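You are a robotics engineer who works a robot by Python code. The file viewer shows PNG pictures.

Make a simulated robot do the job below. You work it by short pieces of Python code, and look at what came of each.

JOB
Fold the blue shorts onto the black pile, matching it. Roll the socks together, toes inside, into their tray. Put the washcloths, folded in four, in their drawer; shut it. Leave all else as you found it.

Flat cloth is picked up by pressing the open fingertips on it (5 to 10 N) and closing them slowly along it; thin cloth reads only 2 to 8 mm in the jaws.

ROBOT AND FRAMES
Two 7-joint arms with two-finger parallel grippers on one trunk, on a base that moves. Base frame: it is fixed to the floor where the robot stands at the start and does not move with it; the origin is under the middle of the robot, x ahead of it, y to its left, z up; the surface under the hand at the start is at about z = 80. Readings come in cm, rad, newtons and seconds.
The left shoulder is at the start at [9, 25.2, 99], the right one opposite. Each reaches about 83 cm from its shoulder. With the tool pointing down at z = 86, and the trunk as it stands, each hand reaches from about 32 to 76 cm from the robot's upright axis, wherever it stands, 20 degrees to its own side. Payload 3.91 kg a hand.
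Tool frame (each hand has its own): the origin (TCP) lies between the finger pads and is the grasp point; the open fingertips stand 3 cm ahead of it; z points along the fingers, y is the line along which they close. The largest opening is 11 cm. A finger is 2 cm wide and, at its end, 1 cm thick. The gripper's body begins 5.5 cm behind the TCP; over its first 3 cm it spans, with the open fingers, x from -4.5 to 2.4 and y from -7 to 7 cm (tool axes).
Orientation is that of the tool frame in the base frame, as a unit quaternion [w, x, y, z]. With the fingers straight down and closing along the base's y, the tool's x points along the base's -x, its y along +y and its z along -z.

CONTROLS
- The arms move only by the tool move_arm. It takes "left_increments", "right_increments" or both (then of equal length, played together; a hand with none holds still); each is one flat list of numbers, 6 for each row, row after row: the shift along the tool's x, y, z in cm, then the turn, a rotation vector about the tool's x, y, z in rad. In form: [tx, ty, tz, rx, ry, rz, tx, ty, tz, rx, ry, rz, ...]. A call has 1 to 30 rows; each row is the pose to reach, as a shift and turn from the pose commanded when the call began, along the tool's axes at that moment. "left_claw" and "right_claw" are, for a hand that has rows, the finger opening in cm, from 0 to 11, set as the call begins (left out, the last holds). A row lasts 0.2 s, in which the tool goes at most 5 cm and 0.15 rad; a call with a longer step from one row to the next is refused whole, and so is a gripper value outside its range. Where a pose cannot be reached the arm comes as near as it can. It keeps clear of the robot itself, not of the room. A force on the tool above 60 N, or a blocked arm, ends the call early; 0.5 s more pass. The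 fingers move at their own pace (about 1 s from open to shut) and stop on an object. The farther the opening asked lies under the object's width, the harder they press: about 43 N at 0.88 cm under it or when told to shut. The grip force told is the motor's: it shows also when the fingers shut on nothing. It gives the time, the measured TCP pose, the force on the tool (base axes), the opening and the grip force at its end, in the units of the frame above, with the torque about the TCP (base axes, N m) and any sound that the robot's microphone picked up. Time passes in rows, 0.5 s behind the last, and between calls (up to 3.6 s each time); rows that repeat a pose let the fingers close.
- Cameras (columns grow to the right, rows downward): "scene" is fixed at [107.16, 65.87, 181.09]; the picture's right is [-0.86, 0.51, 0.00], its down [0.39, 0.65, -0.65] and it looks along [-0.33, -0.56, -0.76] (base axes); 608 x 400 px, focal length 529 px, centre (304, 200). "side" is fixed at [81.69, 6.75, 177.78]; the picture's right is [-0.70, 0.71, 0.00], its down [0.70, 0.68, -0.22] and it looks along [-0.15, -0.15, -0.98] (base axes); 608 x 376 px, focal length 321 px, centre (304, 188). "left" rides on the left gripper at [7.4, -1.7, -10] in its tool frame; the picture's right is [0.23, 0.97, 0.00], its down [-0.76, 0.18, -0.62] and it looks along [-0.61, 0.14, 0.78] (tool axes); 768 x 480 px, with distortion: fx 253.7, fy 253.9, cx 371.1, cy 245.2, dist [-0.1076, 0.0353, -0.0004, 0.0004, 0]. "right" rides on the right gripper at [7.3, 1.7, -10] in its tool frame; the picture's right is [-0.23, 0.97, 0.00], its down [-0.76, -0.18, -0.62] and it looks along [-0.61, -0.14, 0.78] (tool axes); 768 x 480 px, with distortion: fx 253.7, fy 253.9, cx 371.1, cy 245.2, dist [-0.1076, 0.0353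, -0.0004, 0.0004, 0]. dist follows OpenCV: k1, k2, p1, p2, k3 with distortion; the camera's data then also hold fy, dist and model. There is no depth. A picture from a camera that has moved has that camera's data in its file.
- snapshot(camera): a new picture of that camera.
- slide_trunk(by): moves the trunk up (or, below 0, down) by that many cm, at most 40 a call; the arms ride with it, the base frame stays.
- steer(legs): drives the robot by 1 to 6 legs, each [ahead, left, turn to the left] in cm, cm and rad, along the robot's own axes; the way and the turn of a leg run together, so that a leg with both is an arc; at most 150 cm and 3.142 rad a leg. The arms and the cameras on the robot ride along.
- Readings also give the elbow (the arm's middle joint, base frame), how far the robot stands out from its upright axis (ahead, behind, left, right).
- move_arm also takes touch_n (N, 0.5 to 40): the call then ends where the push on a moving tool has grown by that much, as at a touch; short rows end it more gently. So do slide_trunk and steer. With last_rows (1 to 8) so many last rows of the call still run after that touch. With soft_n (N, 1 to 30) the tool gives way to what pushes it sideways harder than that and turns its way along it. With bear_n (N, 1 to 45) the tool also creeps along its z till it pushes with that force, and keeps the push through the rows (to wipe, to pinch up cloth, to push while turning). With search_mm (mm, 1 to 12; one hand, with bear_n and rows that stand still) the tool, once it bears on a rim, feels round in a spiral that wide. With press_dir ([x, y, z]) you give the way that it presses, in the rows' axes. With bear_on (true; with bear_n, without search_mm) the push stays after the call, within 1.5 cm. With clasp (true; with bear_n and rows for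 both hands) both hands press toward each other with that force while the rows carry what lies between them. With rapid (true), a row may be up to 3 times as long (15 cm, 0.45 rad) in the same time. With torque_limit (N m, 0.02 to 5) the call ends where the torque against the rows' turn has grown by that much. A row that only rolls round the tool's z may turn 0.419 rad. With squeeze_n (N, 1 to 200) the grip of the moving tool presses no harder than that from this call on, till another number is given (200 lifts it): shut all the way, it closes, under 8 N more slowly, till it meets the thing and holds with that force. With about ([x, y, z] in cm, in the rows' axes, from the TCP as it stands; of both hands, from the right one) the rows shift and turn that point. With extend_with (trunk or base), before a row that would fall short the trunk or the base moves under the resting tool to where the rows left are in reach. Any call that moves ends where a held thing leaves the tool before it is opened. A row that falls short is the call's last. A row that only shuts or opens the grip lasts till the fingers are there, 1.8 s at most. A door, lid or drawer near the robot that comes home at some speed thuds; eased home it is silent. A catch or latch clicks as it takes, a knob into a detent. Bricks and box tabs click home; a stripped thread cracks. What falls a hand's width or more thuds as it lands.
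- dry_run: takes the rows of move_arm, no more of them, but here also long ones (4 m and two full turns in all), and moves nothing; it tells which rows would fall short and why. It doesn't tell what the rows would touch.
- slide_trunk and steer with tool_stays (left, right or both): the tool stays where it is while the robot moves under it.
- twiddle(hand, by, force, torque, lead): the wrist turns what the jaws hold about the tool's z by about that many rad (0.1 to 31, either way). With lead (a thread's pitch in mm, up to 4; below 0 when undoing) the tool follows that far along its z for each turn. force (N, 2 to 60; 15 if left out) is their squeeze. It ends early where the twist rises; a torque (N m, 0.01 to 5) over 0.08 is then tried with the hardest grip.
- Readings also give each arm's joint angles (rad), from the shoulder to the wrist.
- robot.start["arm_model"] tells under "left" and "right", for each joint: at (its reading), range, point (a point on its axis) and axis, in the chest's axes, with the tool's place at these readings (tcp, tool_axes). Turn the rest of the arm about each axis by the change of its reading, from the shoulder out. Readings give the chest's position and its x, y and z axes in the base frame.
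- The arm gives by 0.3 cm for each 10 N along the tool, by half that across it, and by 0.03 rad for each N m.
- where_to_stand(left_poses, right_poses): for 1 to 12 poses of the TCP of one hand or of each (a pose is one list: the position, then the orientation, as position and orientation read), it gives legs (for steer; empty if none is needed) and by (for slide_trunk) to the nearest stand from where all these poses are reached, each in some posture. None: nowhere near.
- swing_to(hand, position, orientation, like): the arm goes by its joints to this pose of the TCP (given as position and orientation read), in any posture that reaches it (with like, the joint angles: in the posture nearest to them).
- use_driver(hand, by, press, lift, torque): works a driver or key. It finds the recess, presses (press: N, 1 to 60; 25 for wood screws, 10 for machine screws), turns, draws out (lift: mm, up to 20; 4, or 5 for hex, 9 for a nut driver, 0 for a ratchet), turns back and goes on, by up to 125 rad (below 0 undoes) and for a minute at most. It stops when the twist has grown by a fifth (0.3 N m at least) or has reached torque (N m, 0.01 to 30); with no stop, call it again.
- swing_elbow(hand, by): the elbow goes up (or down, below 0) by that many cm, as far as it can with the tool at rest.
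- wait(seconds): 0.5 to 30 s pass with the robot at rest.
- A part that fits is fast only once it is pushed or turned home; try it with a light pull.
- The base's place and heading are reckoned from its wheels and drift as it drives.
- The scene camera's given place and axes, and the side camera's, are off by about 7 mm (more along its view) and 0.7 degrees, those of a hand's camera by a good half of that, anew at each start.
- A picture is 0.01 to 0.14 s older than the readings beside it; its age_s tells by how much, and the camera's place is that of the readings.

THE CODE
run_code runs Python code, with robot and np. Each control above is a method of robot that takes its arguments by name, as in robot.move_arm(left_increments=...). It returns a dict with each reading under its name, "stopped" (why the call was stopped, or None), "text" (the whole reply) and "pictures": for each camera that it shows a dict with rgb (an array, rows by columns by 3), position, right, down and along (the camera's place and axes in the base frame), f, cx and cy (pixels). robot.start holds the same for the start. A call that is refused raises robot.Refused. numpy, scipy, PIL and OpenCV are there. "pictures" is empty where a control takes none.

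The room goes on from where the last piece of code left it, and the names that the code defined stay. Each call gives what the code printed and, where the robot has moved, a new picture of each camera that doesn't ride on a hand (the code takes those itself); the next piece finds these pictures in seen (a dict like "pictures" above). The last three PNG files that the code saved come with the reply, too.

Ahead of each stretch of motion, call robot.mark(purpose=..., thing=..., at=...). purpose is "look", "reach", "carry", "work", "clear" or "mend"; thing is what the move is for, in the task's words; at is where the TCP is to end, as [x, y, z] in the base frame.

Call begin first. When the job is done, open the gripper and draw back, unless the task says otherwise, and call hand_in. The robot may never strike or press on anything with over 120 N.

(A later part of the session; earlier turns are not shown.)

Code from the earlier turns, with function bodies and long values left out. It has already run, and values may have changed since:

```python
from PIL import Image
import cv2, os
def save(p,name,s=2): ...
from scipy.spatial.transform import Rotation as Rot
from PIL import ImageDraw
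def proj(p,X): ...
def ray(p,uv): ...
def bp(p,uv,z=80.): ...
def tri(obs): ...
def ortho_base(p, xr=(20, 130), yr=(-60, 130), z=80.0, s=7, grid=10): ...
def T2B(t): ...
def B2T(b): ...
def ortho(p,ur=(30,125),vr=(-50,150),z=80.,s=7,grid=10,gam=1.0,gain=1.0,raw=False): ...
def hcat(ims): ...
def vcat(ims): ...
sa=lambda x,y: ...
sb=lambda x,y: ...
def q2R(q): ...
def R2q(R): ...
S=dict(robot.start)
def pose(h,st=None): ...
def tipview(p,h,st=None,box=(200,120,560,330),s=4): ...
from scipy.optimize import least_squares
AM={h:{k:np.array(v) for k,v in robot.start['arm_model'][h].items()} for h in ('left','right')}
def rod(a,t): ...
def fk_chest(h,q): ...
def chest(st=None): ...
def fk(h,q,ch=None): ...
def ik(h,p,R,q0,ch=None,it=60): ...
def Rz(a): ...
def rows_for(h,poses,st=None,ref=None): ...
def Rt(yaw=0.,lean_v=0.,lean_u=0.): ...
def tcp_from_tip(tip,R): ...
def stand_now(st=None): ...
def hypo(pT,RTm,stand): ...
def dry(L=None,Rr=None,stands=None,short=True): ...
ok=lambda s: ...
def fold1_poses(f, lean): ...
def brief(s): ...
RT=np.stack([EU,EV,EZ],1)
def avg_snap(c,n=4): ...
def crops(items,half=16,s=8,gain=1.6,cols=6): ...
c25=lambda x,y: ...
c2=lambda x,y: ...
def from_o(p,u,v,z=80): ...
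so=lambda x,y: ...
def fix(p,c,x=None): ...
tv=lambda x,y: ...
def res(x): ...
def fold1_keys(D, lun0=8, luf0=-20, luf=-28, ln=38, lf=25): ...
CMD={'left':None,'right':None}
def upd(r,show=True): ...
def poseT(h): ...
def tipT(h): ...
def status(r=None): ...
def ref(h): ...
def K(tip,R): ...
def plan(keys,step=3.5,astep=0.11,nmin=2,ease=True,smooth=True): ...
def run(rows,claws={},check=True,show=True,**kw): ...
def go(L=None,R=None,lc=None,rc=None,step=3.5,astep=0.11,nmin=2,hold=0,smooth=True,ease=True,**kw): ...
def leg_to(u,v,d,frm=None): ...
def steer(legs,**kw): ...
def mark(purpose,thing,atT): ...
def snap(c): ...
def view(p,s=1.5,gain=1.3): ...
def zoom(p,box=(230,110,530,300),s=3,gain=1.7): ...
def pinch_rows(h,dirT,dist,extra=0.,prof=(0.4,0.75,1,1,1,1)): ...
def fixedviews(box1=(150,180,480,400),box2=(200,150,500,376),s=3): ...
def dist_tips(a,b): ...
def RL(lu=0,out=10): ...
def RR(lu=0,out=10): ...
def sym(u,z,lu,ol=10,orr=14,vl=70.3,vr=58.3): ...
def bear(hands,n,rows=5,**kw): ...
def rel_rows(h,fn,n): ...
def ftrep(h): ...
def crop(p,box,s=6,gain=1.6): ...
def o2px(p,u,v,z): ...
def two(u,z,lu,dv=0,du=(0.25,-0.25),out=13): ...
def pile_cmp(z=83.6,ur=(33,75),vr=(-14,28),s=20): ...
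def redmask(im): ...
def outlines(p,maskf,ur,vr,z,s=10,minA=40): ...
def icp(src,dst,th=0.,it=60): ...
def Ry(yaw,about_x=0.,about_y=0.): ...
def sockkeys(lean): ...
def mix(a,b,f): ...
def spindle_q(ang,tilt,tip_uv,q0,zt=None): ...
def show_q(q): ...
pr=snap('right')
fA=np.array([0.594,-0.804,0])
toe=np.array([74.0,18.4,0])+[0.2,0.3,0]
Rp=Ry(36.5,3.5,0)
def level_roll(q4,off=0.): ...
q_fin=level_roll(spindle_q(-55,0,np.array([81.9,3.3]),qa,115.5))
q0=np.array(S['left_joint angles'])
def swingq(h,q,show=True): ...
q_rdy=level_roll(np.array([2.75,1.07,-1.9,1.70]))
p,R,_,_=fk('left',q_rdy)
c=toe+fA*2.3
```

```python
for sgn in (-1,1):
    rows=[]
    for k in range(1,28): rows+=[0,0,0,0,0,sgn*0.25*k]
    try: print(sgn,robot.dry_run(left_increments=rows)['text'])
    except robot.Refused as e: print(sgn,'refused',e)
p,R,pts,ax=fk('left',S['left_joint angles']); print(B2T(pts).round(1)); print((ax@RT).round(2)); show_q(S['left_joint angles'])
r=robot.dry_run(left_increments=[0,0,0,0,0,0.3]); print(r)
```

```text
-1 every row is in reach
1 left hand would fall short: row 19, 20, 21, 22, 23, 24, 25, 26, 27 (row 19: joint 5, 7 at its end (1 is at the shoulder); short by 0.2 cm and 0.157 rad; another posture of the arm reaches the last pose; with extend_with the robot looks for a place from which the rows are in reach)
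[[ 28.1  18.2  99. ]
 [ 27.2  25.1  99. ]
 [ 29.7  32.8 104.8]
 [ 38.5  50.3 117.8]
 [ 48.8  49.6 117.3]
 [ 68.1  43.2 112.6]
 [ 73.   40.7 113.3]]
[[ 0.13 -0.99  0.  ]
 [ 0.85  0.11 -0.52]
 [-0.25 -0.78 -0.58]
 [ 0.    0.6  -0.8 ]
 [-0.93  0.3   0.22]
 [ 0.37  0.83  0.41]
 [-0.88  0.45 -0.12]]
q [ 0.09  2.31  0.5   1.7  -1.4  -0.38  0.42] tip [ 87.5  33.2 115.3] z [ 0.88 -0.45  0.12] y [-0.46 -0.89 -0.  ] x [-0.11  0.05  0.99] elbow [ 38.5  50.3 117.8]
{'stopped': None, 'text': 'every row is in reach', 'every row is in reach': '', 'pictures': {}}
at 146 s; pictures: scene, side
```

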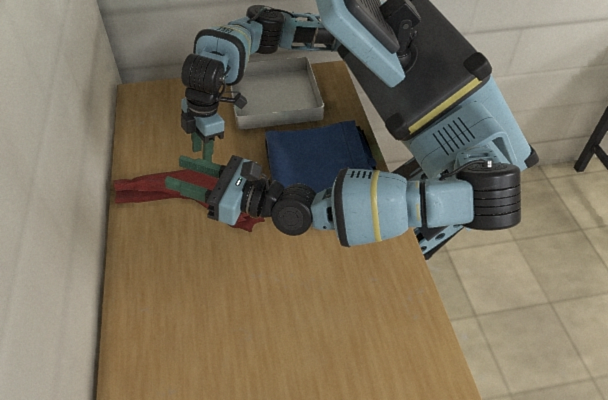

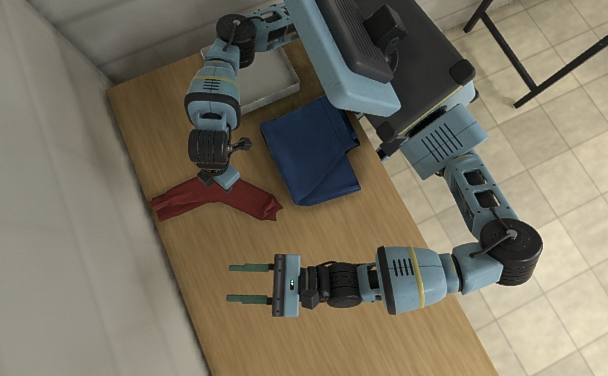

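```python
def Rsp(ang,tilt=0.,roll=0.):
    z=np.array([np.cos(np.radians(ang))*np.cos(np.radians(tilt)),np.sin(np.radians(ang))*np.cos(np.radians(tilt)),np.sin(np.radians(tilt))])
    y=np.cross(z,[0,0,1.]); y/=np.linalg.norm(y); x=np.cross(y,z)
    return np.stack([x,y,z],1)@Rz(roll)
print(Rsp(-27,7).round(2), poseT('left')[1].round(2))
def spq(ang,tilt,tip,q0):
    a=Rsp(ang,tilt)[:,2]
    def f(x):
        p,R,pts,ax=fk('left',np.r_[x,0,0,0]); z=B2T(R[:,2]); t=B2T(p)+3*z
        return list((z-a)*100)+list(t-tip)
    return least_squares(f,q0[:4],bounds=(AM['left']['range'][:4,0]+.05,AM['left']['range'][:4,1]-.05)).x
qn=np.array(S['left_joint angles'])
for ang,tip in ((-55,[82,3,116]),(-50,[82,8,116]),(-50,[79,12,116]),(-45,[83,12,116]),(-55,[76,9,116]),(-60,[74,4,116])):
    q=spq(ang,0,np.array(tip),qn); show_q(np.r_[q,0,0,0])
    p,R,_,_=fk('left',np.r_[q,0,0,0]); z=B2T(R[:,2]); t=B2T(p)+3*z; an=np.degrees(np.arctan2(z[1],z[0])); ti=np.degrees(np.arcsin(z[2]))
    for sg,n in ((-1,26),(1,20)):
        path=[K(t,Rsp(an,ti))]+[K(t,Rsp(an,ti,sg*0.26*k)) for k in range(1,n+1)]
        print('   ',sg,brief(dry(path,None))[:150])
    for lean in (30,45):
        Rh=Ry(an,-lean,0); tr=t-1.65*z+[0,0,2.7]
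        print('    right',lean,brief(dry(None,[K(c+[0,0,0],Rp),K([80,8,100],Ry(0,-10,0)),K(tr+8*z,Rh),K(tr,Rh)]))[:150])
```

```text
[[-0.11 -0.45  0.88]
 [ 0.06 -0.89 -0.45]
 [ 0.99  0.    0.12]] [[-0.11 -0.46  0.88]
 [ 0.05 -0.89 -0.45]
 [ 0.99 -0.    0.12]]
q [-0.35  2.52  1.3   1.78  0.    0.    0.  ] tip [ 81.5   3.5 115.8] z [ 0.57 -0.82  0.  ] y [-0.38 -0.26  0.89] x [0.73 0.51 0.46] elbow [ 49.1  45.2 114.3]
    -1 left  row 1, 2, 3, 4, 5, 6, 7, 8, 9, 10, 11, 12, 13, 14, 15, 16, 17, 18, 19, 20, 21, 22, 23, 24, 25, 26, 27 (row 1: the arm would meet the other arm; 
    1 left  row 1, 2, 3, 4, 5, 6, 7, 8, 9, 10, 11, 12, 13, 14, 15, 16, 17, 18, 19, 20, 21 (row 1: the arm would meet the other arm; short by 9.5 cm and 0.17
    right 30 ok
    right 45 ok
q [-0.27  2.43  1.22  1.8   0.    0.    0.  ] tip [ 82.4   8.4 116.3] z [ 0.64 -0.77 -0.  ] y [-0.37 -0.31  0.88] x [0.67 0.56 0.48] elbow [ 46.6  47.2 114.9]
    -1 left  row 1, 2, 3, 4, 5, 6, 7, 8, 9, 10, 11, 12, 13, 14, 15, 16, 17, 18, 19, 20, 21, 22, 23, 24, 25, 26, 27 (row 1: the arm would meet the other arm; 
    1 left  row 1, 2, 3, 4, 5, 6, 7, 8, 9, 10, 11, 12, 13, 14, 15, 16, 17, 18, 19, 20, 21 (row 1: the arm would meet the other arm; short by 4.7 cm and 0.08
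    right 30 ok
    right 45 ok
q [-0.2   2.3   1.17  1.94  0.    0.    0.  ] tip [ 78.8  11.7 115.8] z [ 0.64 -0.76  0.  ] y [-0.37 -0.31  0.88] x [0.67 0.57 0.48] elbow [ 42.9  50.3 114.4]
    -1 ok
    1 ok
    right 30 ok
    right 45 ok
q [-0.21  2.38  1.14  1.79  0.    0.    0.  ] tip [ 83.6  12.8 116.6] z [ 0.7  -0.71 -0.  ] y [-0.35 -0.35  0.87] x [0.62 0.61 0.49] elbow [ 44.7  48.5 115.3]
    -1 left  row 1, 2, 3, 4, 5, 6, 7, 8, 9, 10, 11, 12, 13, 14, 15, 23, 24, 25, 26, 27 (row 1: the arm would meet the other arm; short by 0.4 cm and 0.0 rad
    1 left  row 1, 2, 3, 4, 5, 6, 7, 8, 9, 10, 11, 12, 13, 14, 15, 16 (row 1: the arm would meet the other arm; short by 0.4 cm and 0.0 rad
    right 30 right row 3, 4 (row 3: the arm would meet the robot's body; short by 4.6 cm and 0.192 rad
    right 45 ok
q [-0.22  2.3   1.23  2.    0.    0.    0.  ] tip [ 75.7   8.6 115.7] z [ 0.58 -0.82  0.  ] y [-0.4  -0.28  0.88] x [0.72 0.5  0.48] elbow [ 43.2  50.2 114.2]
    -1 ok
    1 ok
    right 30 ok
    right 45 ok
q [-0.27  2.38  1.31  2.    0.    0.    0.  ] tip [ 74.    4.1 116. ] z [ 0.5  -0.87 -0.  ] y [-0.43 -0.25  0.87] x [0.75 0.43 0.49] elbow [ 45.4  48.4 114.6]
    -1 left  row 1, 2, 3, 4, 5, 6, 7, 8, 9, 10, 11, 12, 13, 14, 15, 16, 17, 18, 19, 20, 21, 22, 23, 24, 25, 26, 27 (row 1: the arm would meet the other arm; 
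    1 left  row 1, 2, 3, 4, 5, 6, 7, 8, 9, 10, 11, 12, 13, 14, 15, 16, 17, 18, 19, 20, 21 (row 1: the arm would meet the other arm; short by 4.6 cm and 0.08
    right 30 ok
    right 45 right row 4 (row 4: the arm would meet the robot's body; short by 3.8 cm and 0.0 rad
at 146 s; pictures: scene, side
```

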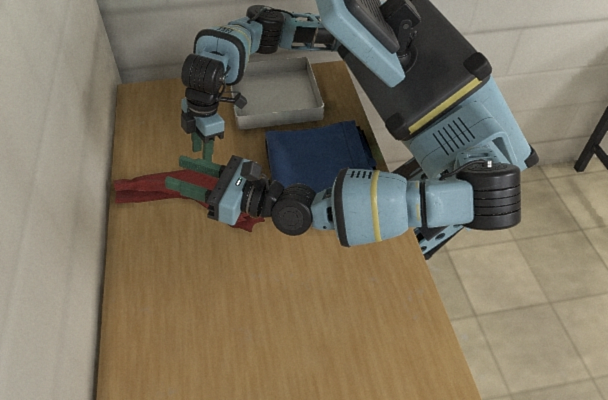

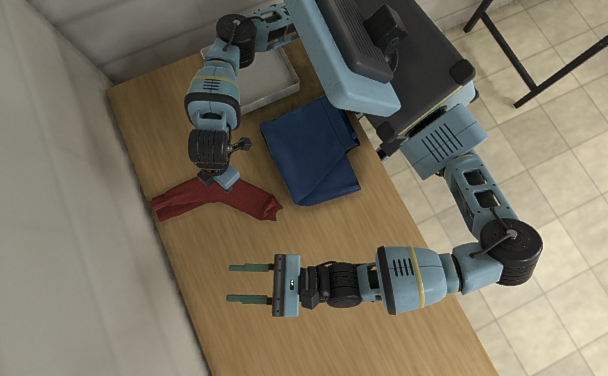

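```python
def both_rows(left_roll,Rkeys,n):
    rows=plan({'right':Rkeys},3.5,0.11,n)['right']; n=len(rows)
    rr=rows_for('right',[(T2B(p),RT@R) for p,R in rows],ref=ref('right'))
    w=np.ones(n); w[0]=w[-1]=0.5; th=np.cumsum(w)/w.sum()*left_roll
    lr=[]
    for t in th: lr+=[0,0,0,0,0,float(t)]
    return lr,rr,rows
Rh=Ry(36.5,2.5,2)
lr,rr,rows=both_rows(-2*np.pi,[K(c+[1,-1.4,6],Ry(35,0,5)),K(c+[0,0,2.8],Rh)],17)
t=robot.dry_run(left_increments=lr,right_increments=rr)['text']; print(t)
if ok(t):
    mark('reach','toes of the two stacked socks (left wrist winds back to roll them)',c+[0,0,5.8])
    r=robot.move_arm(left_increments=lr,right_increments=rr,right_claw=4.4,left_claw=6.5); upd(r)
    CMD['left']=None; CMD['right']=(T2B(rows[-1][0]),RT@rows[-1][1])
    pr=snap('right')
    hcat([zoom(pr,s=3,gain=1.5),ortho(pr,(66,88),(2,26),80.5,24,grid=2,gain=1.5)]).save('o.png')
```

```text
every row is in reach
t 150.2 stopped: None stand [21.1 -1.2  7.4] chest z 100.3
  left tip [ 87.49  33.38 115.28] zdir [ 0.88 -0.45  0.12] open 6.54 grip 0.0 F [-0.4  0.2 -0.3] q [-0.36  2.08  1.21  1.7   1.96  0.01  3.04]
  right tip [75.6  16.85 83.2 ] zdir [ 0.05 -0.02 -1.  ] open 4.35 grip 0.1 F [ 0.1  0.  -0.4] q [ 2.35 -0.19 -1.6   1.   -1.48  1.61 -2.46]
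  * left joints allow a turn about the tool's z of [6.283, -0.873]
  * right joints allow a turn about the tool's z of [1.745, -0.524]
at 150 s; pictures: scene, side, o.png
```

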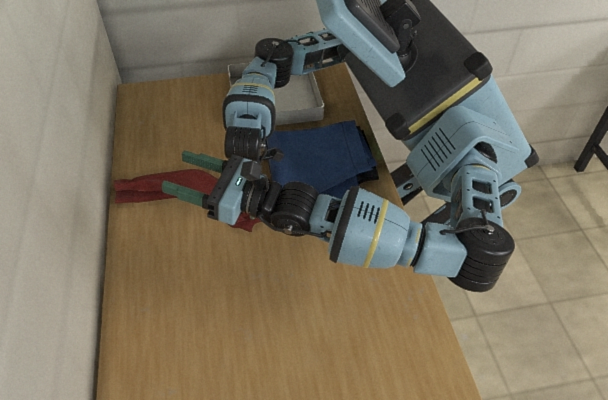

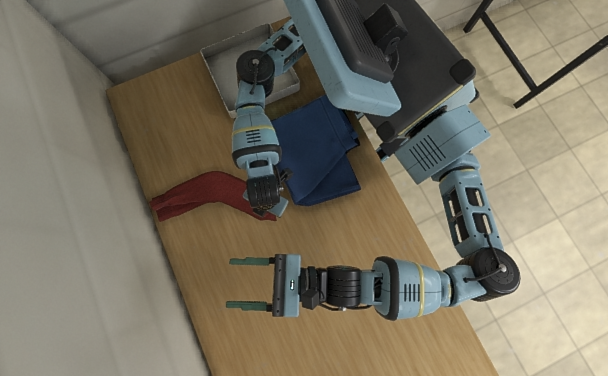

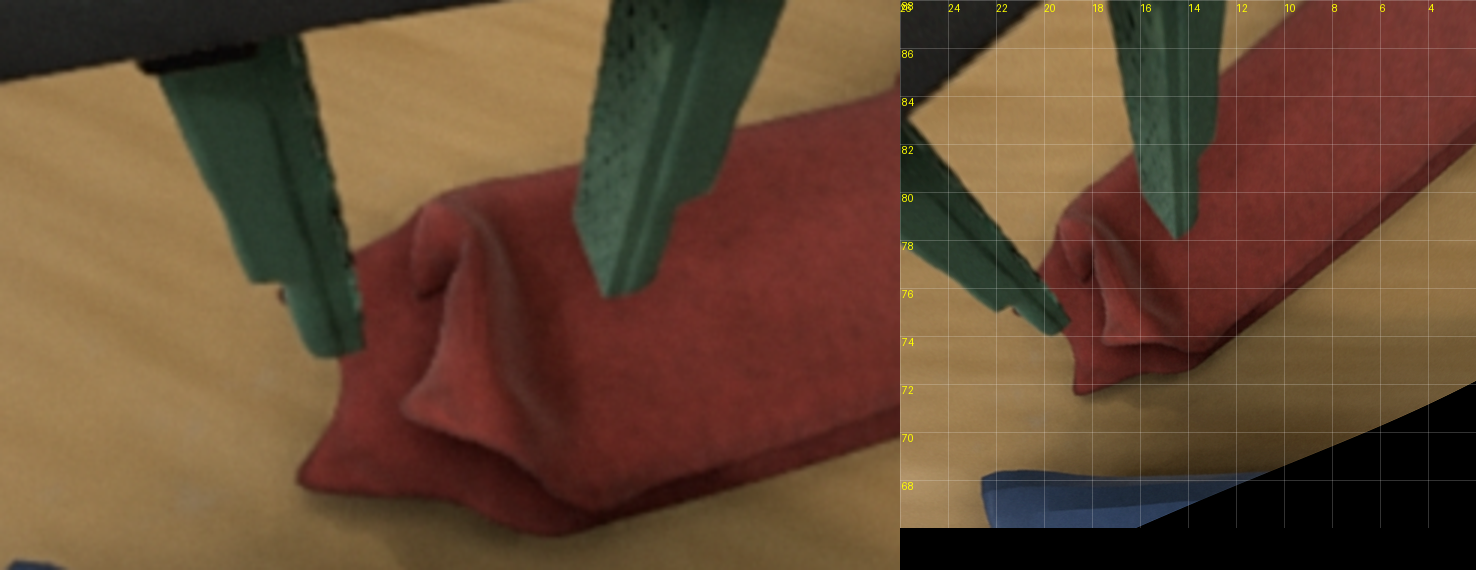

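```python
mark('reach','toes of the two stacked socks',c+[0,0,2.8])
c2=np.array([75.65,16.8,81.2])
go(R=[K(c2,Ry(36.5,3.5,0))],step=1.2,show=False)
bear(['right'],7,6); ftrep('right')
pr=snap('right'); zoom(pr,s=4,gain=1.6).save('o.png')
```

```text
t 152.8 stopped: None stand [21.1 -1.2  7.4] chest z 100.4
  left tip [ 87.45  33.34 115.3 ] zdir [ 0.88 -0.45  0.12] open 6.54 grip 0.0 F [-0.4  0.3 -0.4] q [-0.37  2.08  1.21  1.7   1.96  0.01  3.03]
  right tip [75.66 16.82 80.41] zdir [ 0.03 -0.05 -1.  ] open 4.35 grip 0.0 F [ 0.3 -0.6  8.2] q [ 2.26 -0.22 -1.56  0.95 -1.57  1.64 -2.48]
  * left_mean force [-0.32, 0.39, -0.34]
  * right_mean force [0.18, -0.04, 4.03]
  * right joints allow a turn about the tool's z of [5.411, -0.524]
right tool F [ 0.1 -1.2 -8.1] tool M [-0.095  0.004  0.009] y of contact (cm) 1.59
at 153 s; pictures: scene, side, o.png
```

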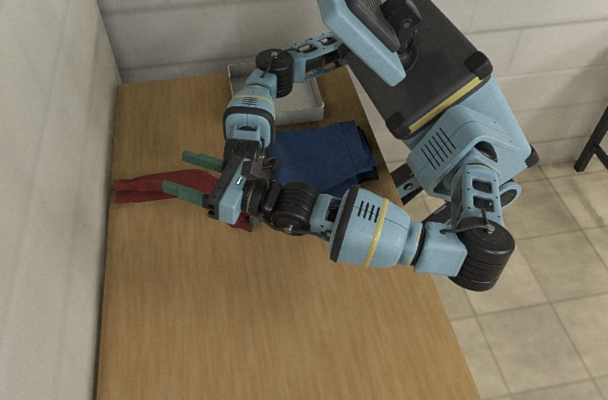

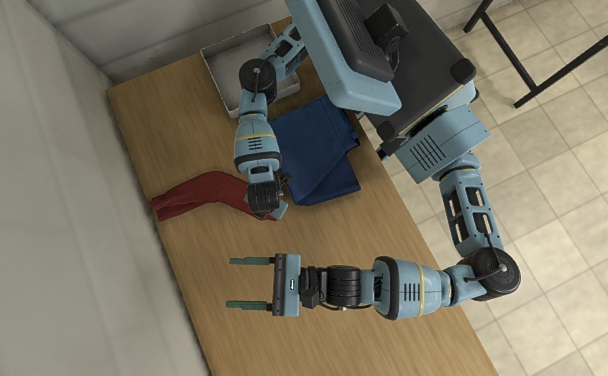

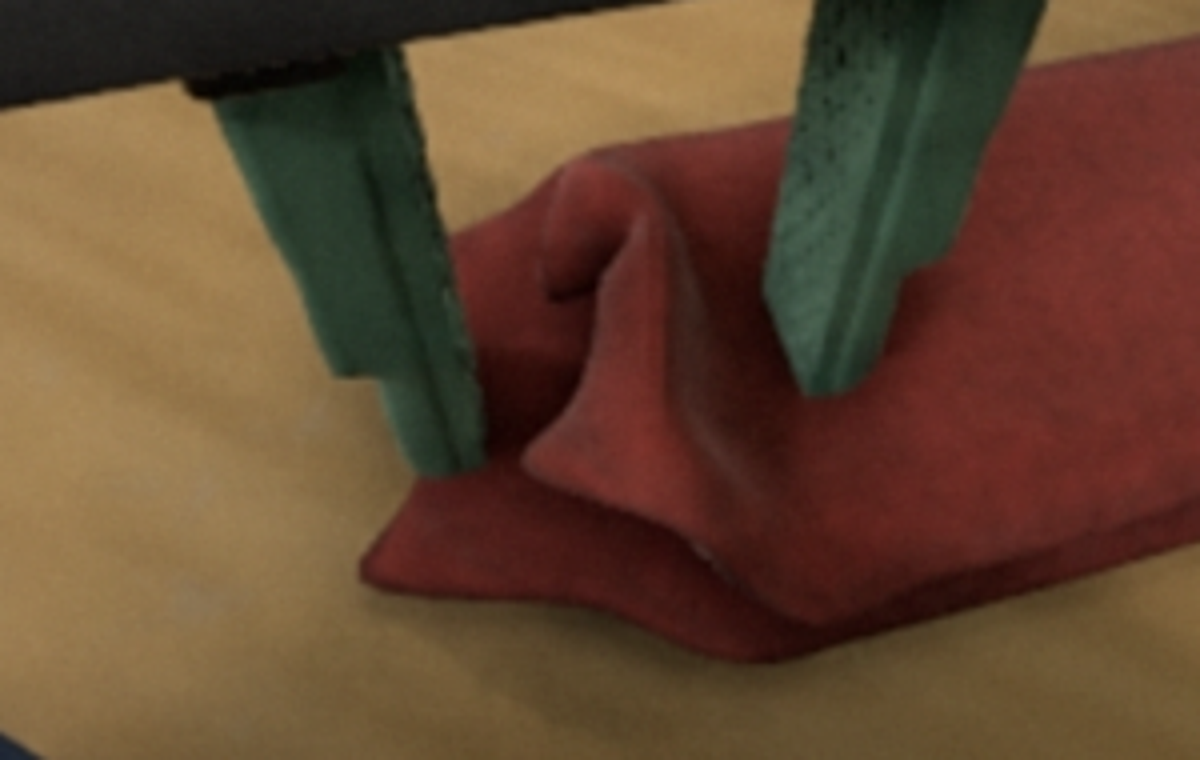

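```python
mark('work','pinch up both toes',c2+fA*1.7+[0,0,2.2])
t0=tipT('right'); R0_=poseT('right')[1]
prof=np.clip(np.arange(1,15)/10,0,1)
def fn(f):
    Rl=Rot.from_rotvec(np.radians(3.0*f)*R0_[:,0]).as_matrix()
    Rn=Rl@R0_
    return t0+fA*1.7*f,Rn
print(fn(1)[1][:,2],R0_[:,2])
rows=rel_rows('right',fn,prof)
r=robot.move_arm(right_increments=rows,right_claw=0.,bear_n=7,squeeze_n=16); CMD['right']=None; upd(r); ftrep('right')
pr=snap('right'); zoom(pr,s=4,gain=1.6).save('o.png')
```

```text
[ 0.06117681 -0.08929889 -0.99412429] [ 0.03009132 -0.04739252 -0.99842299]
t 156.0 stopped: None stand [21.1 -1.2  7.4] chest z 100.4
  left tip [ 87.45  33.34 115.32] zdir [ 0.88 -0.45  0.12] open 6.54 grip 0.0 F [-0.3  0.3 -0.5] q [-0.36  2.08  1.21  1.7   1.96  0.01  3.03]
  right tip [76.65 15.45 80.39] zdir [ 0.07 -0.1  -0.99] open 0.56 grip 17.6 F [ 0.4 -0.7  8.7] q [ 2.28 -0.21 -1.59  0.95 -1.59  1.66 -2.5 ]
  * left_mean force [-0.26, 0.38, -0.42]
  * right_mean force [-0.17, 0.13, 6.69]
  * right joints allow a turn about the tool's z of [5.411, -0.524]
right tool F [ 0.2 -1.8 -8.5] tool M [ 0.122 -0.023  0.024] y of contact (cm) -0.79
at 156 s; pictures: scene, side, o.png
```

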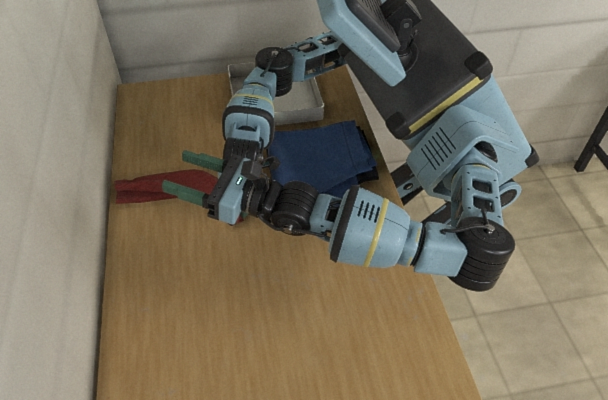

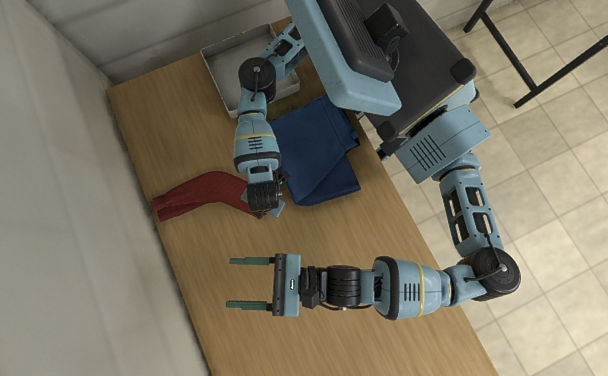

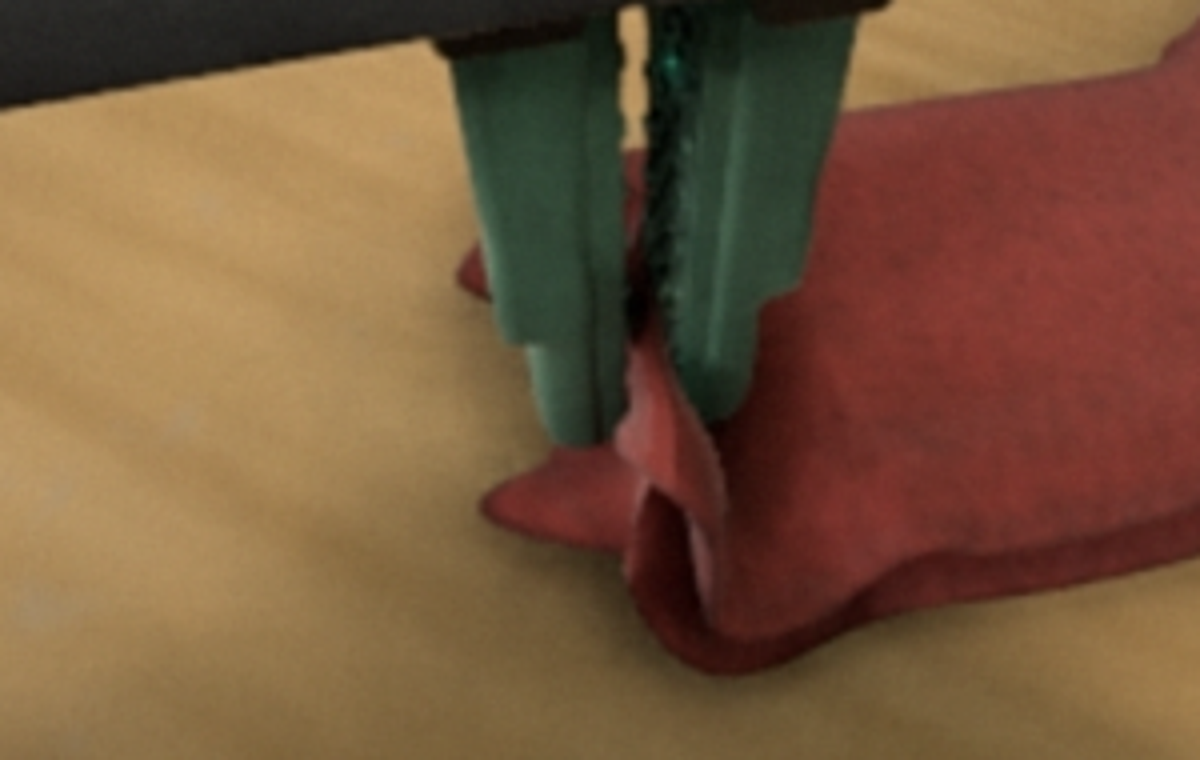

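```python
ANG=-50.; zs=Rsp(ANG)[:,2]; fs=np.array([-zs[1],zs[0],0]); TIP=np.array([80.5,10.,116.])
pre=TIP+6.5*zs+[0,0,2.7]
keys=[K([78.3,13,86],Ry(35,2,0)),K([82.5,6.5,99],Ry(22,-6,2)),K([84.3,5,111],Ry(-20,-20,2)),K(pre,Ry(ANG,-30,0))]
print(brief(dry(None,keys)))
mark('carry','both socks by their toes, to the left hand',pre+[-1,-1,2.6])
go(R=keys,step=2.8,astep=0.11,hold=2)
fixedviews((60,60,330,300),(130,90,380,330),3).save('f.png')
hcat([view(snap('left'),1.2),view(snap('right'),1.2)]).save('h.png')
```

```text
ok
t 161.2 stopped: None stand [21.1 -1.2  7.4] chest z 100.41
  left tip [ 87.51  33.37 115.27] zdir [ 0.88 -0.45  0.12] open 6.54 grip 0.0 F [-0.4  0.1 -0.4] q [-0.36  2.08  1.21  1.7   1.96  0.01  3.03]
  right tip [ 84.8    4.81 118.27] zdir [ 0.38  0.33 -0.87] open 0.51 grip 15.1 F [ 0.4  0.8 -0.6] q [ 2.8   0.07 -1.3   0.76 -1.46  1.69 -1.34]
  * left_mean force [-0.33, 0.24, -0.49]
  * right_mean force [0.67, 0.93, -0.58]
  * right joints allow a turn about the tool's z of [4.363, -1.571]
at 162 s; pictures: scene, side, f.png, h.png
```

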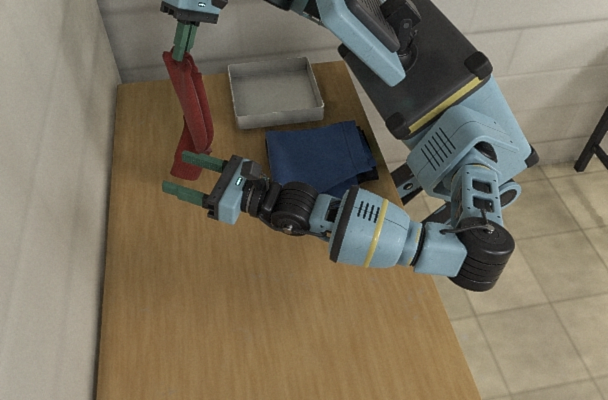

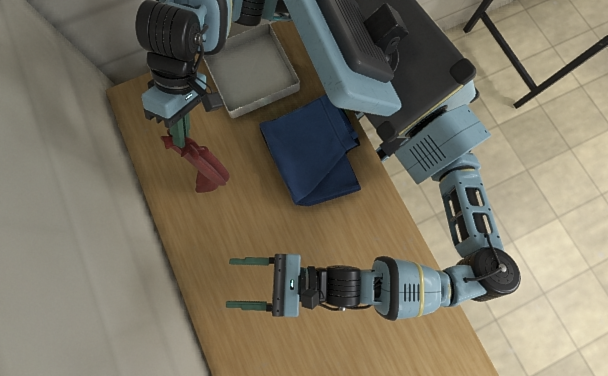

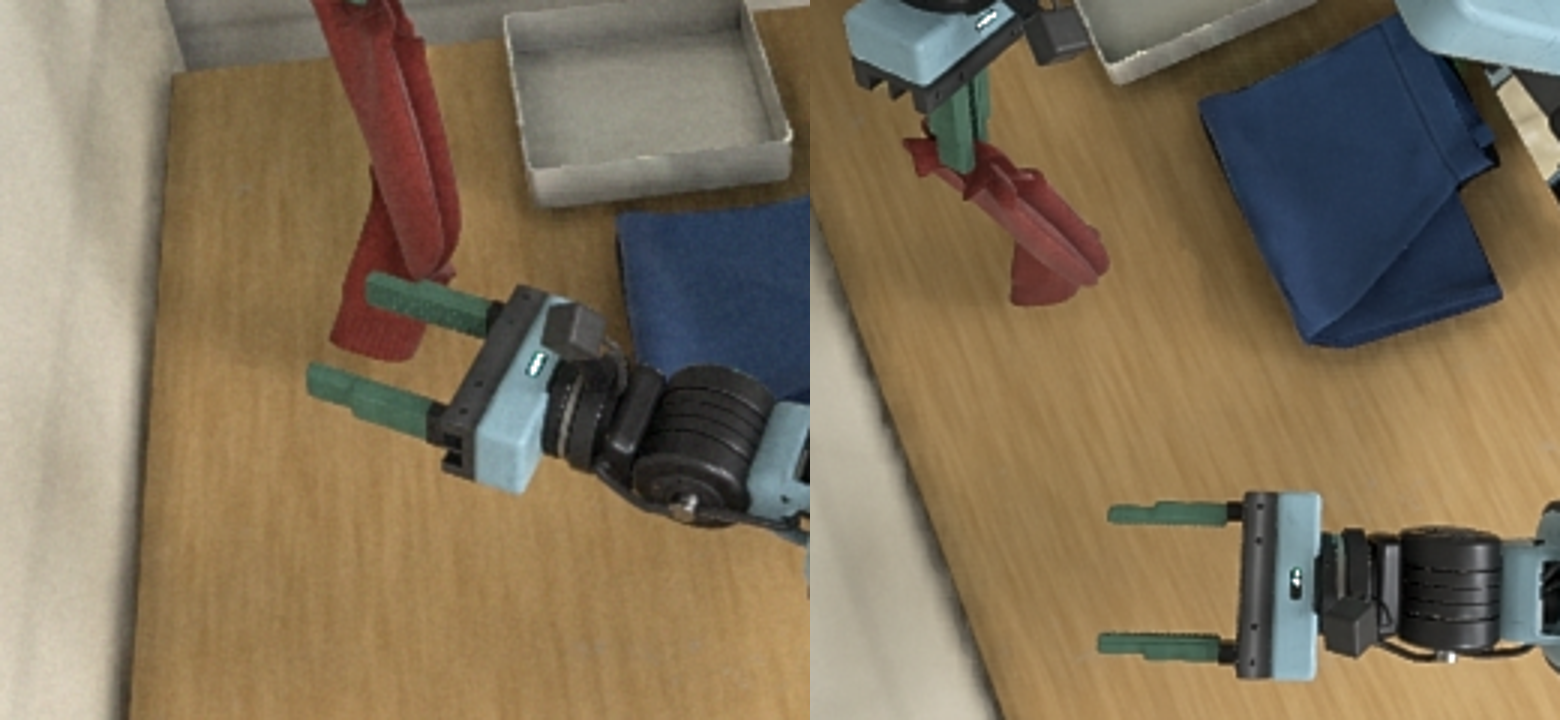

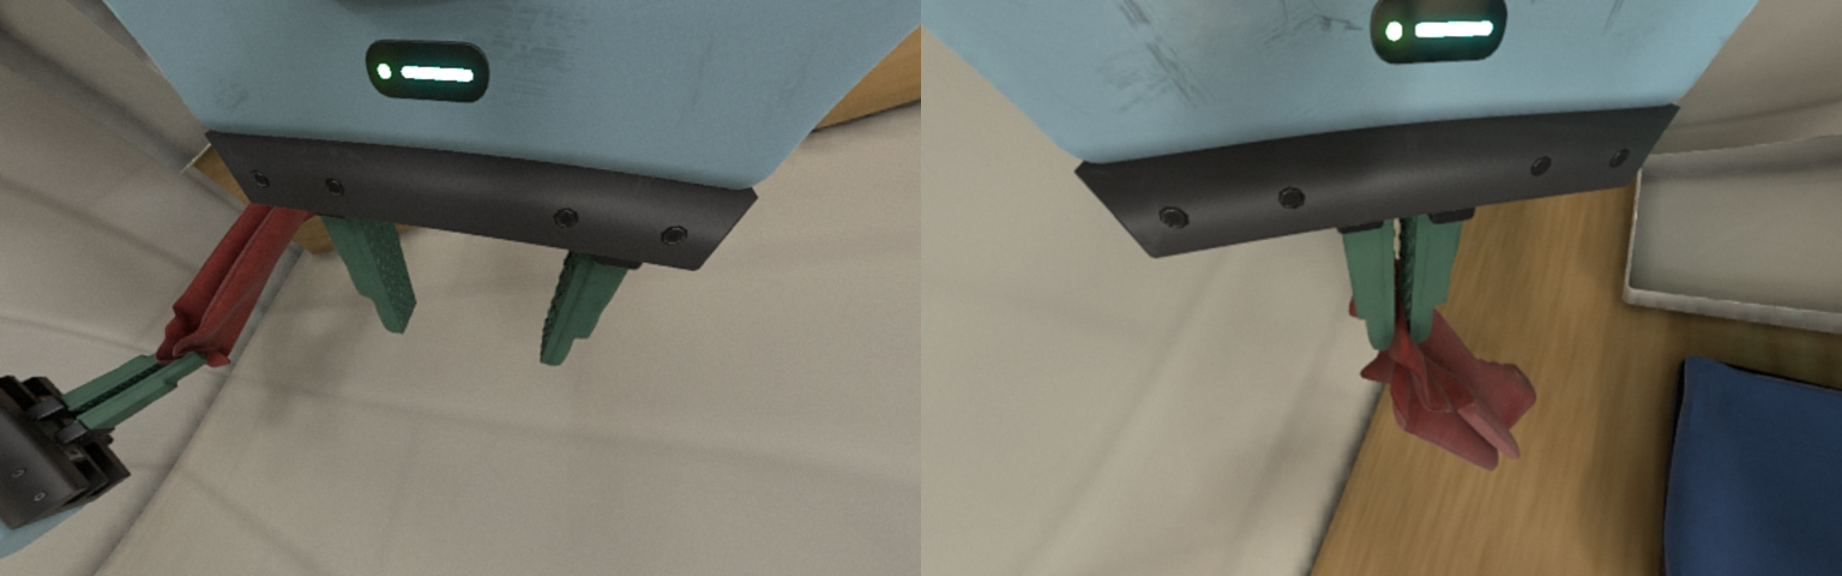

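```python
keys=[K([83.5,20,116],Rsp(-41,3)),K(TIP,Rsp(ANG,0))]
print(brief(dry(keys,None)))
mark('reach','socks, just under their toes',TIP-3*zs)
go(L=keys,step=3.5)
pl=snap('left'); pr=snap('right')
fixedviews((100,20,300,220),(130,90,330,290),4).save('f.png')
hcat([zoom(pl,(230,110,530,400),3,1.4),zoom(pr,(200,40,560,300),3,1.4)]).save('h.png')
```

```text
ok
t 168.4 stopped: None stand [21.1 -1.2  7.4] chest z 100.41
  left tip [ 80.42   9.95 116.14] zdir [ 0.64 -0.77  0.01] open 6.54 grip 0.1 F [-0.4  0.3 -0.1] q [-0.25  2.37  1.2   1.88  2.18  0.01  3.03]
  right tip [ 84.8    4.78 118.26] zdir [ 0.38  0.33 -0.87] open 0.51 grip 16.2 F [ 0.7  1.1 -0.7] q [ 2.8   0.07 -1.3   0.76 -1.46  1.69 -1.34]
  * left joints allow a turn about the tool's z of [6.283, -0.524]
at 169 s; pictures: scene, side, f.png, h.png
```

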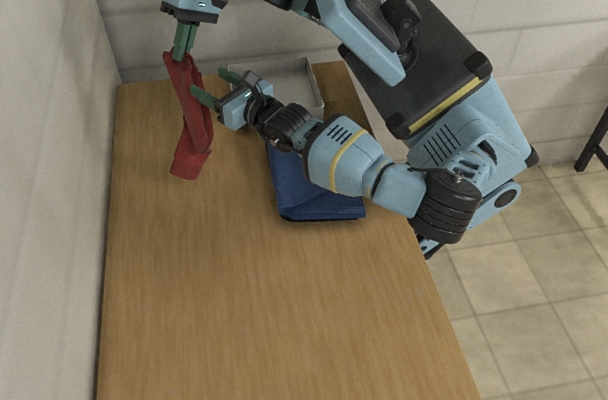

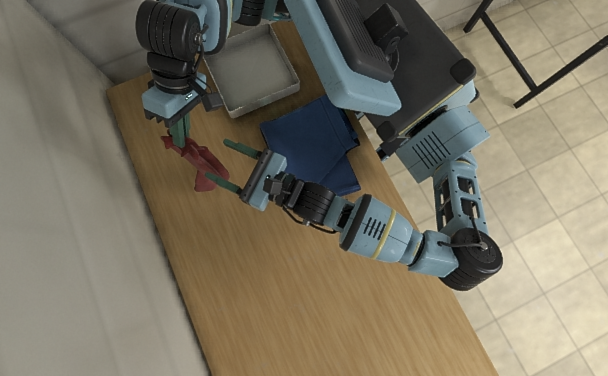

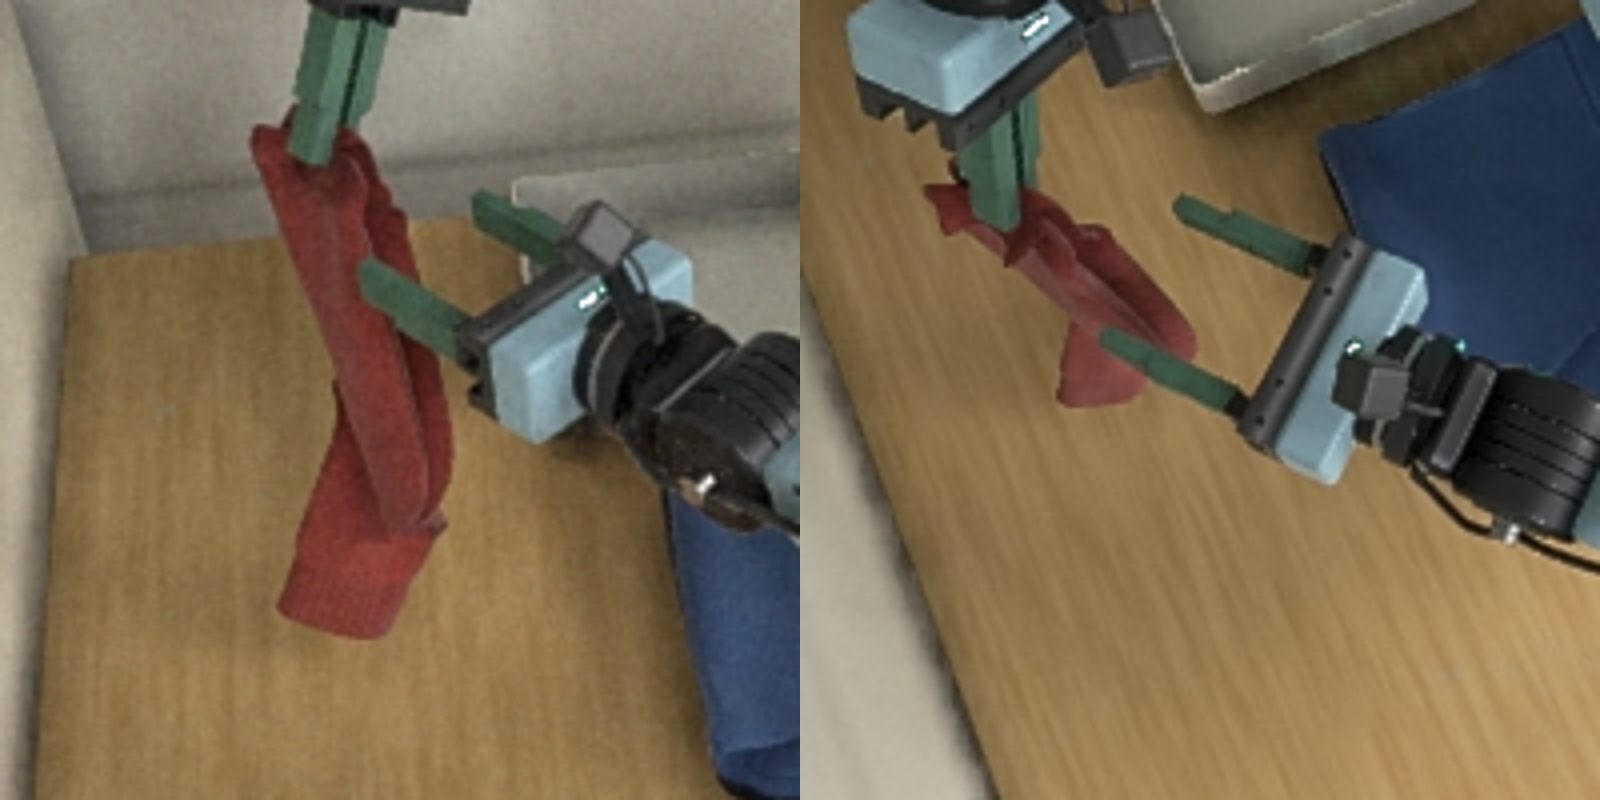

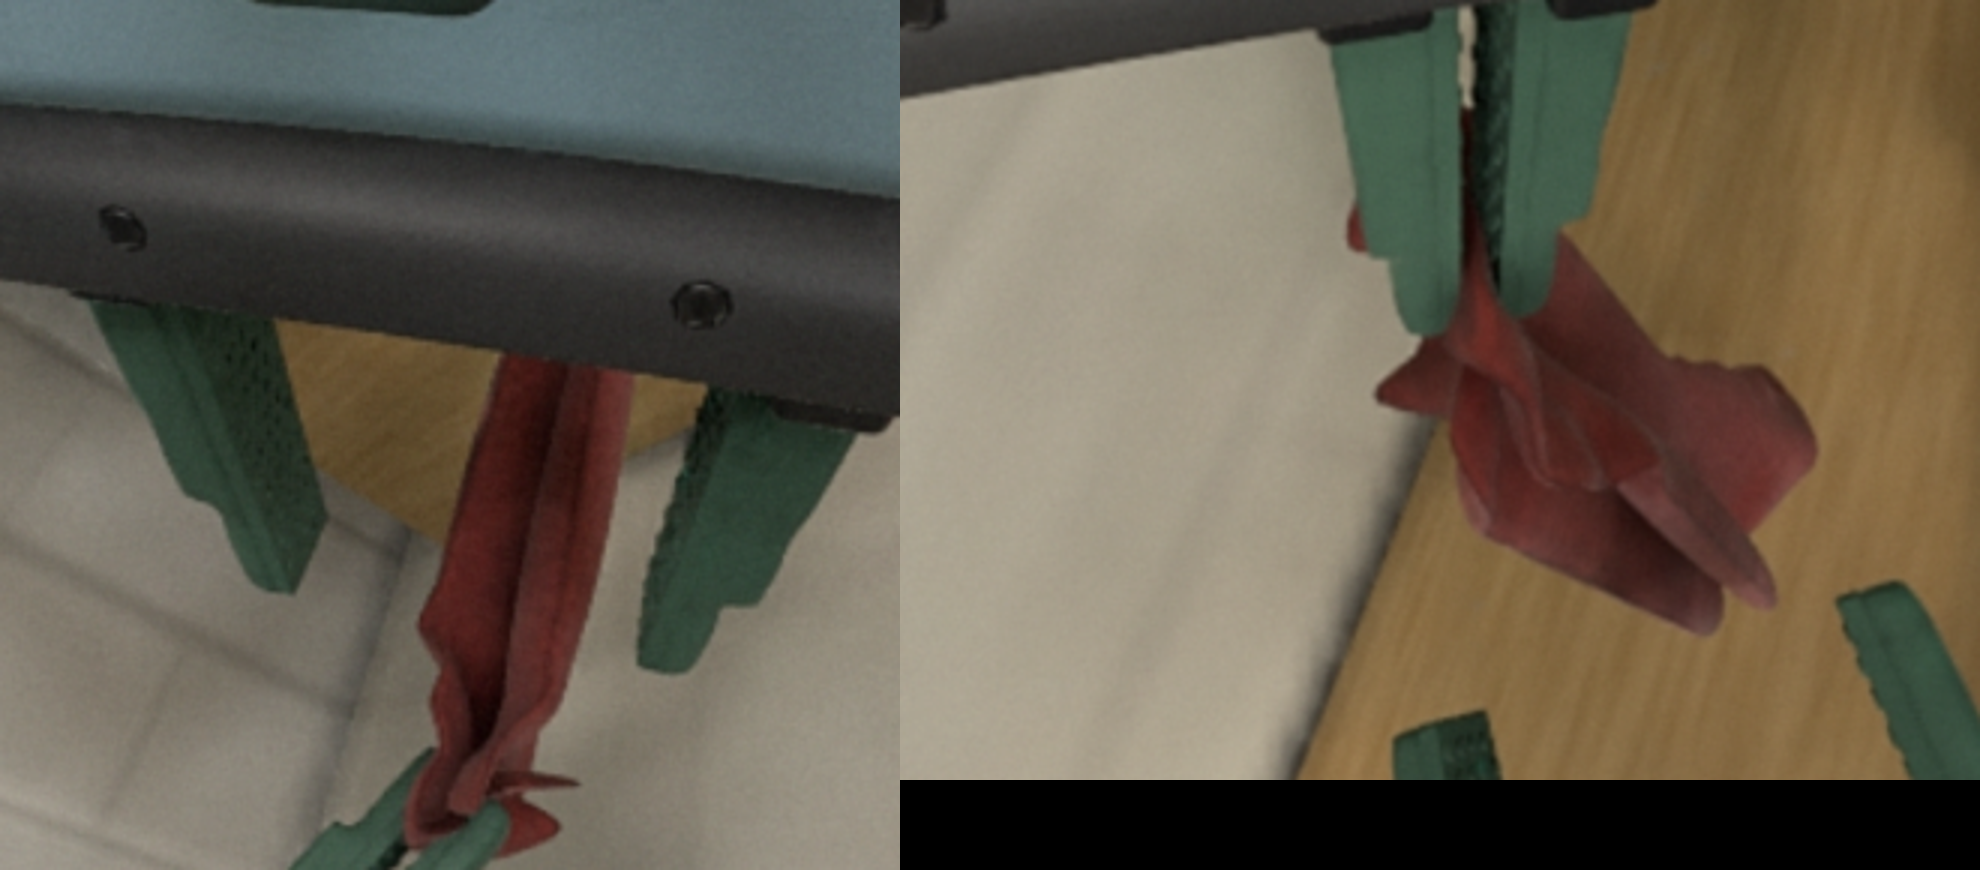

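```python
def planeview(p,O,e1,e2,r1,r2,s=20,grid=2,gain=1.4):
    a1=r1[0]+np.arange(int((r1[1]-r1[0])*s))/s; a2=r2[1]-np.arange(int((r2[1]-r2[0])*s))/s
    A1,A2=np.meshgrid(a1,a2); P=np.array(O)+A1[...,None]*np.array(e1)+A2[...,None]*np.array(e2)
    uv=np.nan_to_num(proj(p,T2B(P)),nan=-10).astype(np.float32)
    im=cv2.remap(p['rgb'],uv[...,0],uv[...,1],cv2.INTER_CUBIC)
    I=Image.fromarray(np.clip(im*gain,0,255).astype(np.uint8)); D=ImageDraw.Draw(I,'RGBA')
    for x in range(int(np.ceil(r1[0]/grid))*grid,int(r1[1])+1,grid):
        c_=(x-r1[0])*s; D.line([(c_,0),(c_,I.height)],fill=(255,255,255,50)); D.text((c_,2),str(x),fill=(255,255,0))
    for y in range(int(np.ceil(r2[0]/grid))*grid,int(r2[1])+1,grid):
        r_=(r2[1]-y)*s; D.line([(0,r_),(I.width,r_)],fill=(255,255,255,50)); D.text((2,r_),str(y),fill=(255,255,0))
    return I
a=fix(avg_snap('scene'),'scene'); b=fix(avg_snap('side'),'side')
tr=tipT('right'); tl=tipT('left')
print('right tip rel. left tip: along',(tr-tl)@zs,'far',(tr-tl)@fs,'up',(tr-tl)[2])
print('scene cam',B2T(a['position']),'side',B2T(b['position']))
O=tr+0.3*fs-[0.2,0.3,0]
hcat([planeview(a,O,zs,[0,0,1],(-14,14),(-40,6),18), planeview(pl,tr+3*(-zs),fs,[0,0,1],(-8,8),(-20,6),30), planeview(pr,[tr[0],tr[1],116],zs,fs,(-10,10),(-8,8),30)]).save('o.png')
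```

```text
right tip rel. left tip: along 6.772019817627492 far 0.040590119100122855 up 2.121747799348526
scene cam [ 77.93881909  97.8662024  179.9031066 ] side [ 73.56512483  34.55810154 177.47682711]
at 170 s; pictures: o.png
```

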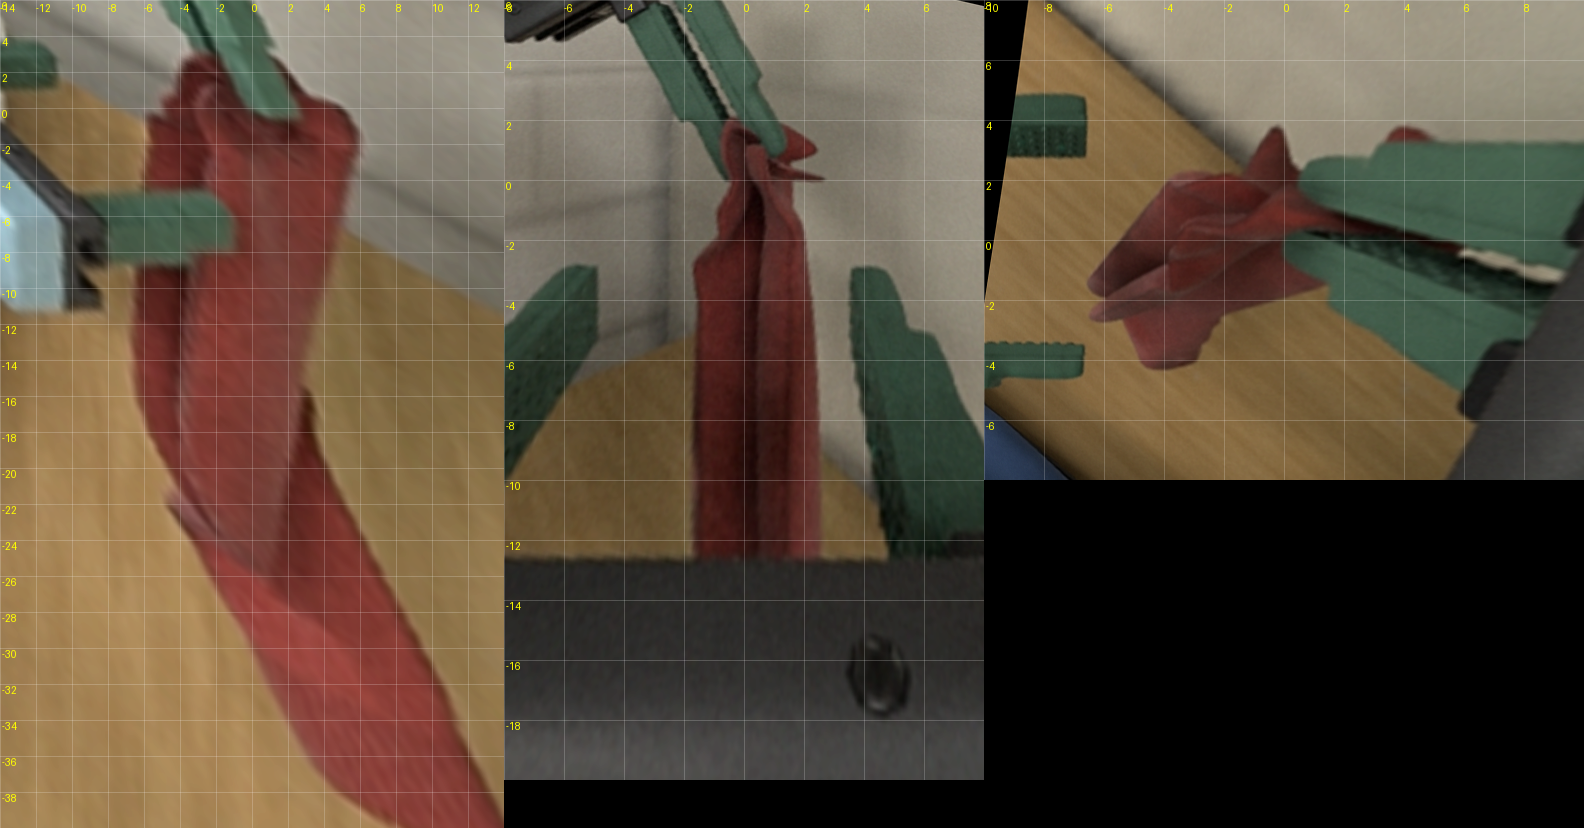

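```python
tl=tipT('left'); Rr_=poseT('right')[1]
cmdp,cmdR=ref('right'); off=(B2T(cmdp)+3*(RT.T@cmdR)[:,2])-tipT('right'); print('cmd-meas',off.round(2))
tgt=tl-1.3*zs-0.3*fs+[0,0,2.35]+off
keys=[K(tgt,Ry(ANG,-30,0))]
t=dry(None,keys); print(t)
if ok(t):
    mark('carry','both socks, into the left jaws',tgt-3*Rr_[:,2])
    go(R=keys,step=2.0,hold=2)
    pl=snap('left'); pr=snap('right')
    tr=tipT('right'); tl=tipT('left')
    print('right tip rel. left tip: along',(tr-tl)@zs,'far',(tr-tl)@fs,'up',(tr-tl)[2])
    fixedviews((120,30,320,230),(130,90,330,290),4).save('f.png')
    hcat([zoom(pl,(230,110,530,400),3,1.4),zoom(pr,(200,40,560,300),3,1.4)]).save('h.png')
```

```text
cmd-meas [0. 0. 0.]
every row is in reach
t 171.7 stopped: None stand [21.1 -1.2  7.4] chest z 100.41
  left tip [ 80.39   9.99 116.12] zdir [ 0.64 -0.77  0.  ] open 6.54 grip 0.2 F [-0.5  0.1 -0.2] q [-0.25  2.36  1.2   1.88  2.18  0.01  3.03]
  right tip [ 79.37  10.76 118.46] zdir [ 0.38  0.33 -0.86] open 0.51 grip 15.9 F [ 0.8  1.3 -0.8] q [ 2.83  0.   -1.28  0.87 -1.44  1.68 -1.15]
  * left_mean force [-0.33, 0.26, -0.18]
  * right_mean force [1.06, 0.83, -0.91]
  * right joints allow a turn about the tool's z of [4.189, -1.745]
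right tip rel. left tip: along -1.2488736611834534 far -0.2911842918722858 up 2.3341181706719283
at 172 s; pictures: scene, side, f.png, h.png
```

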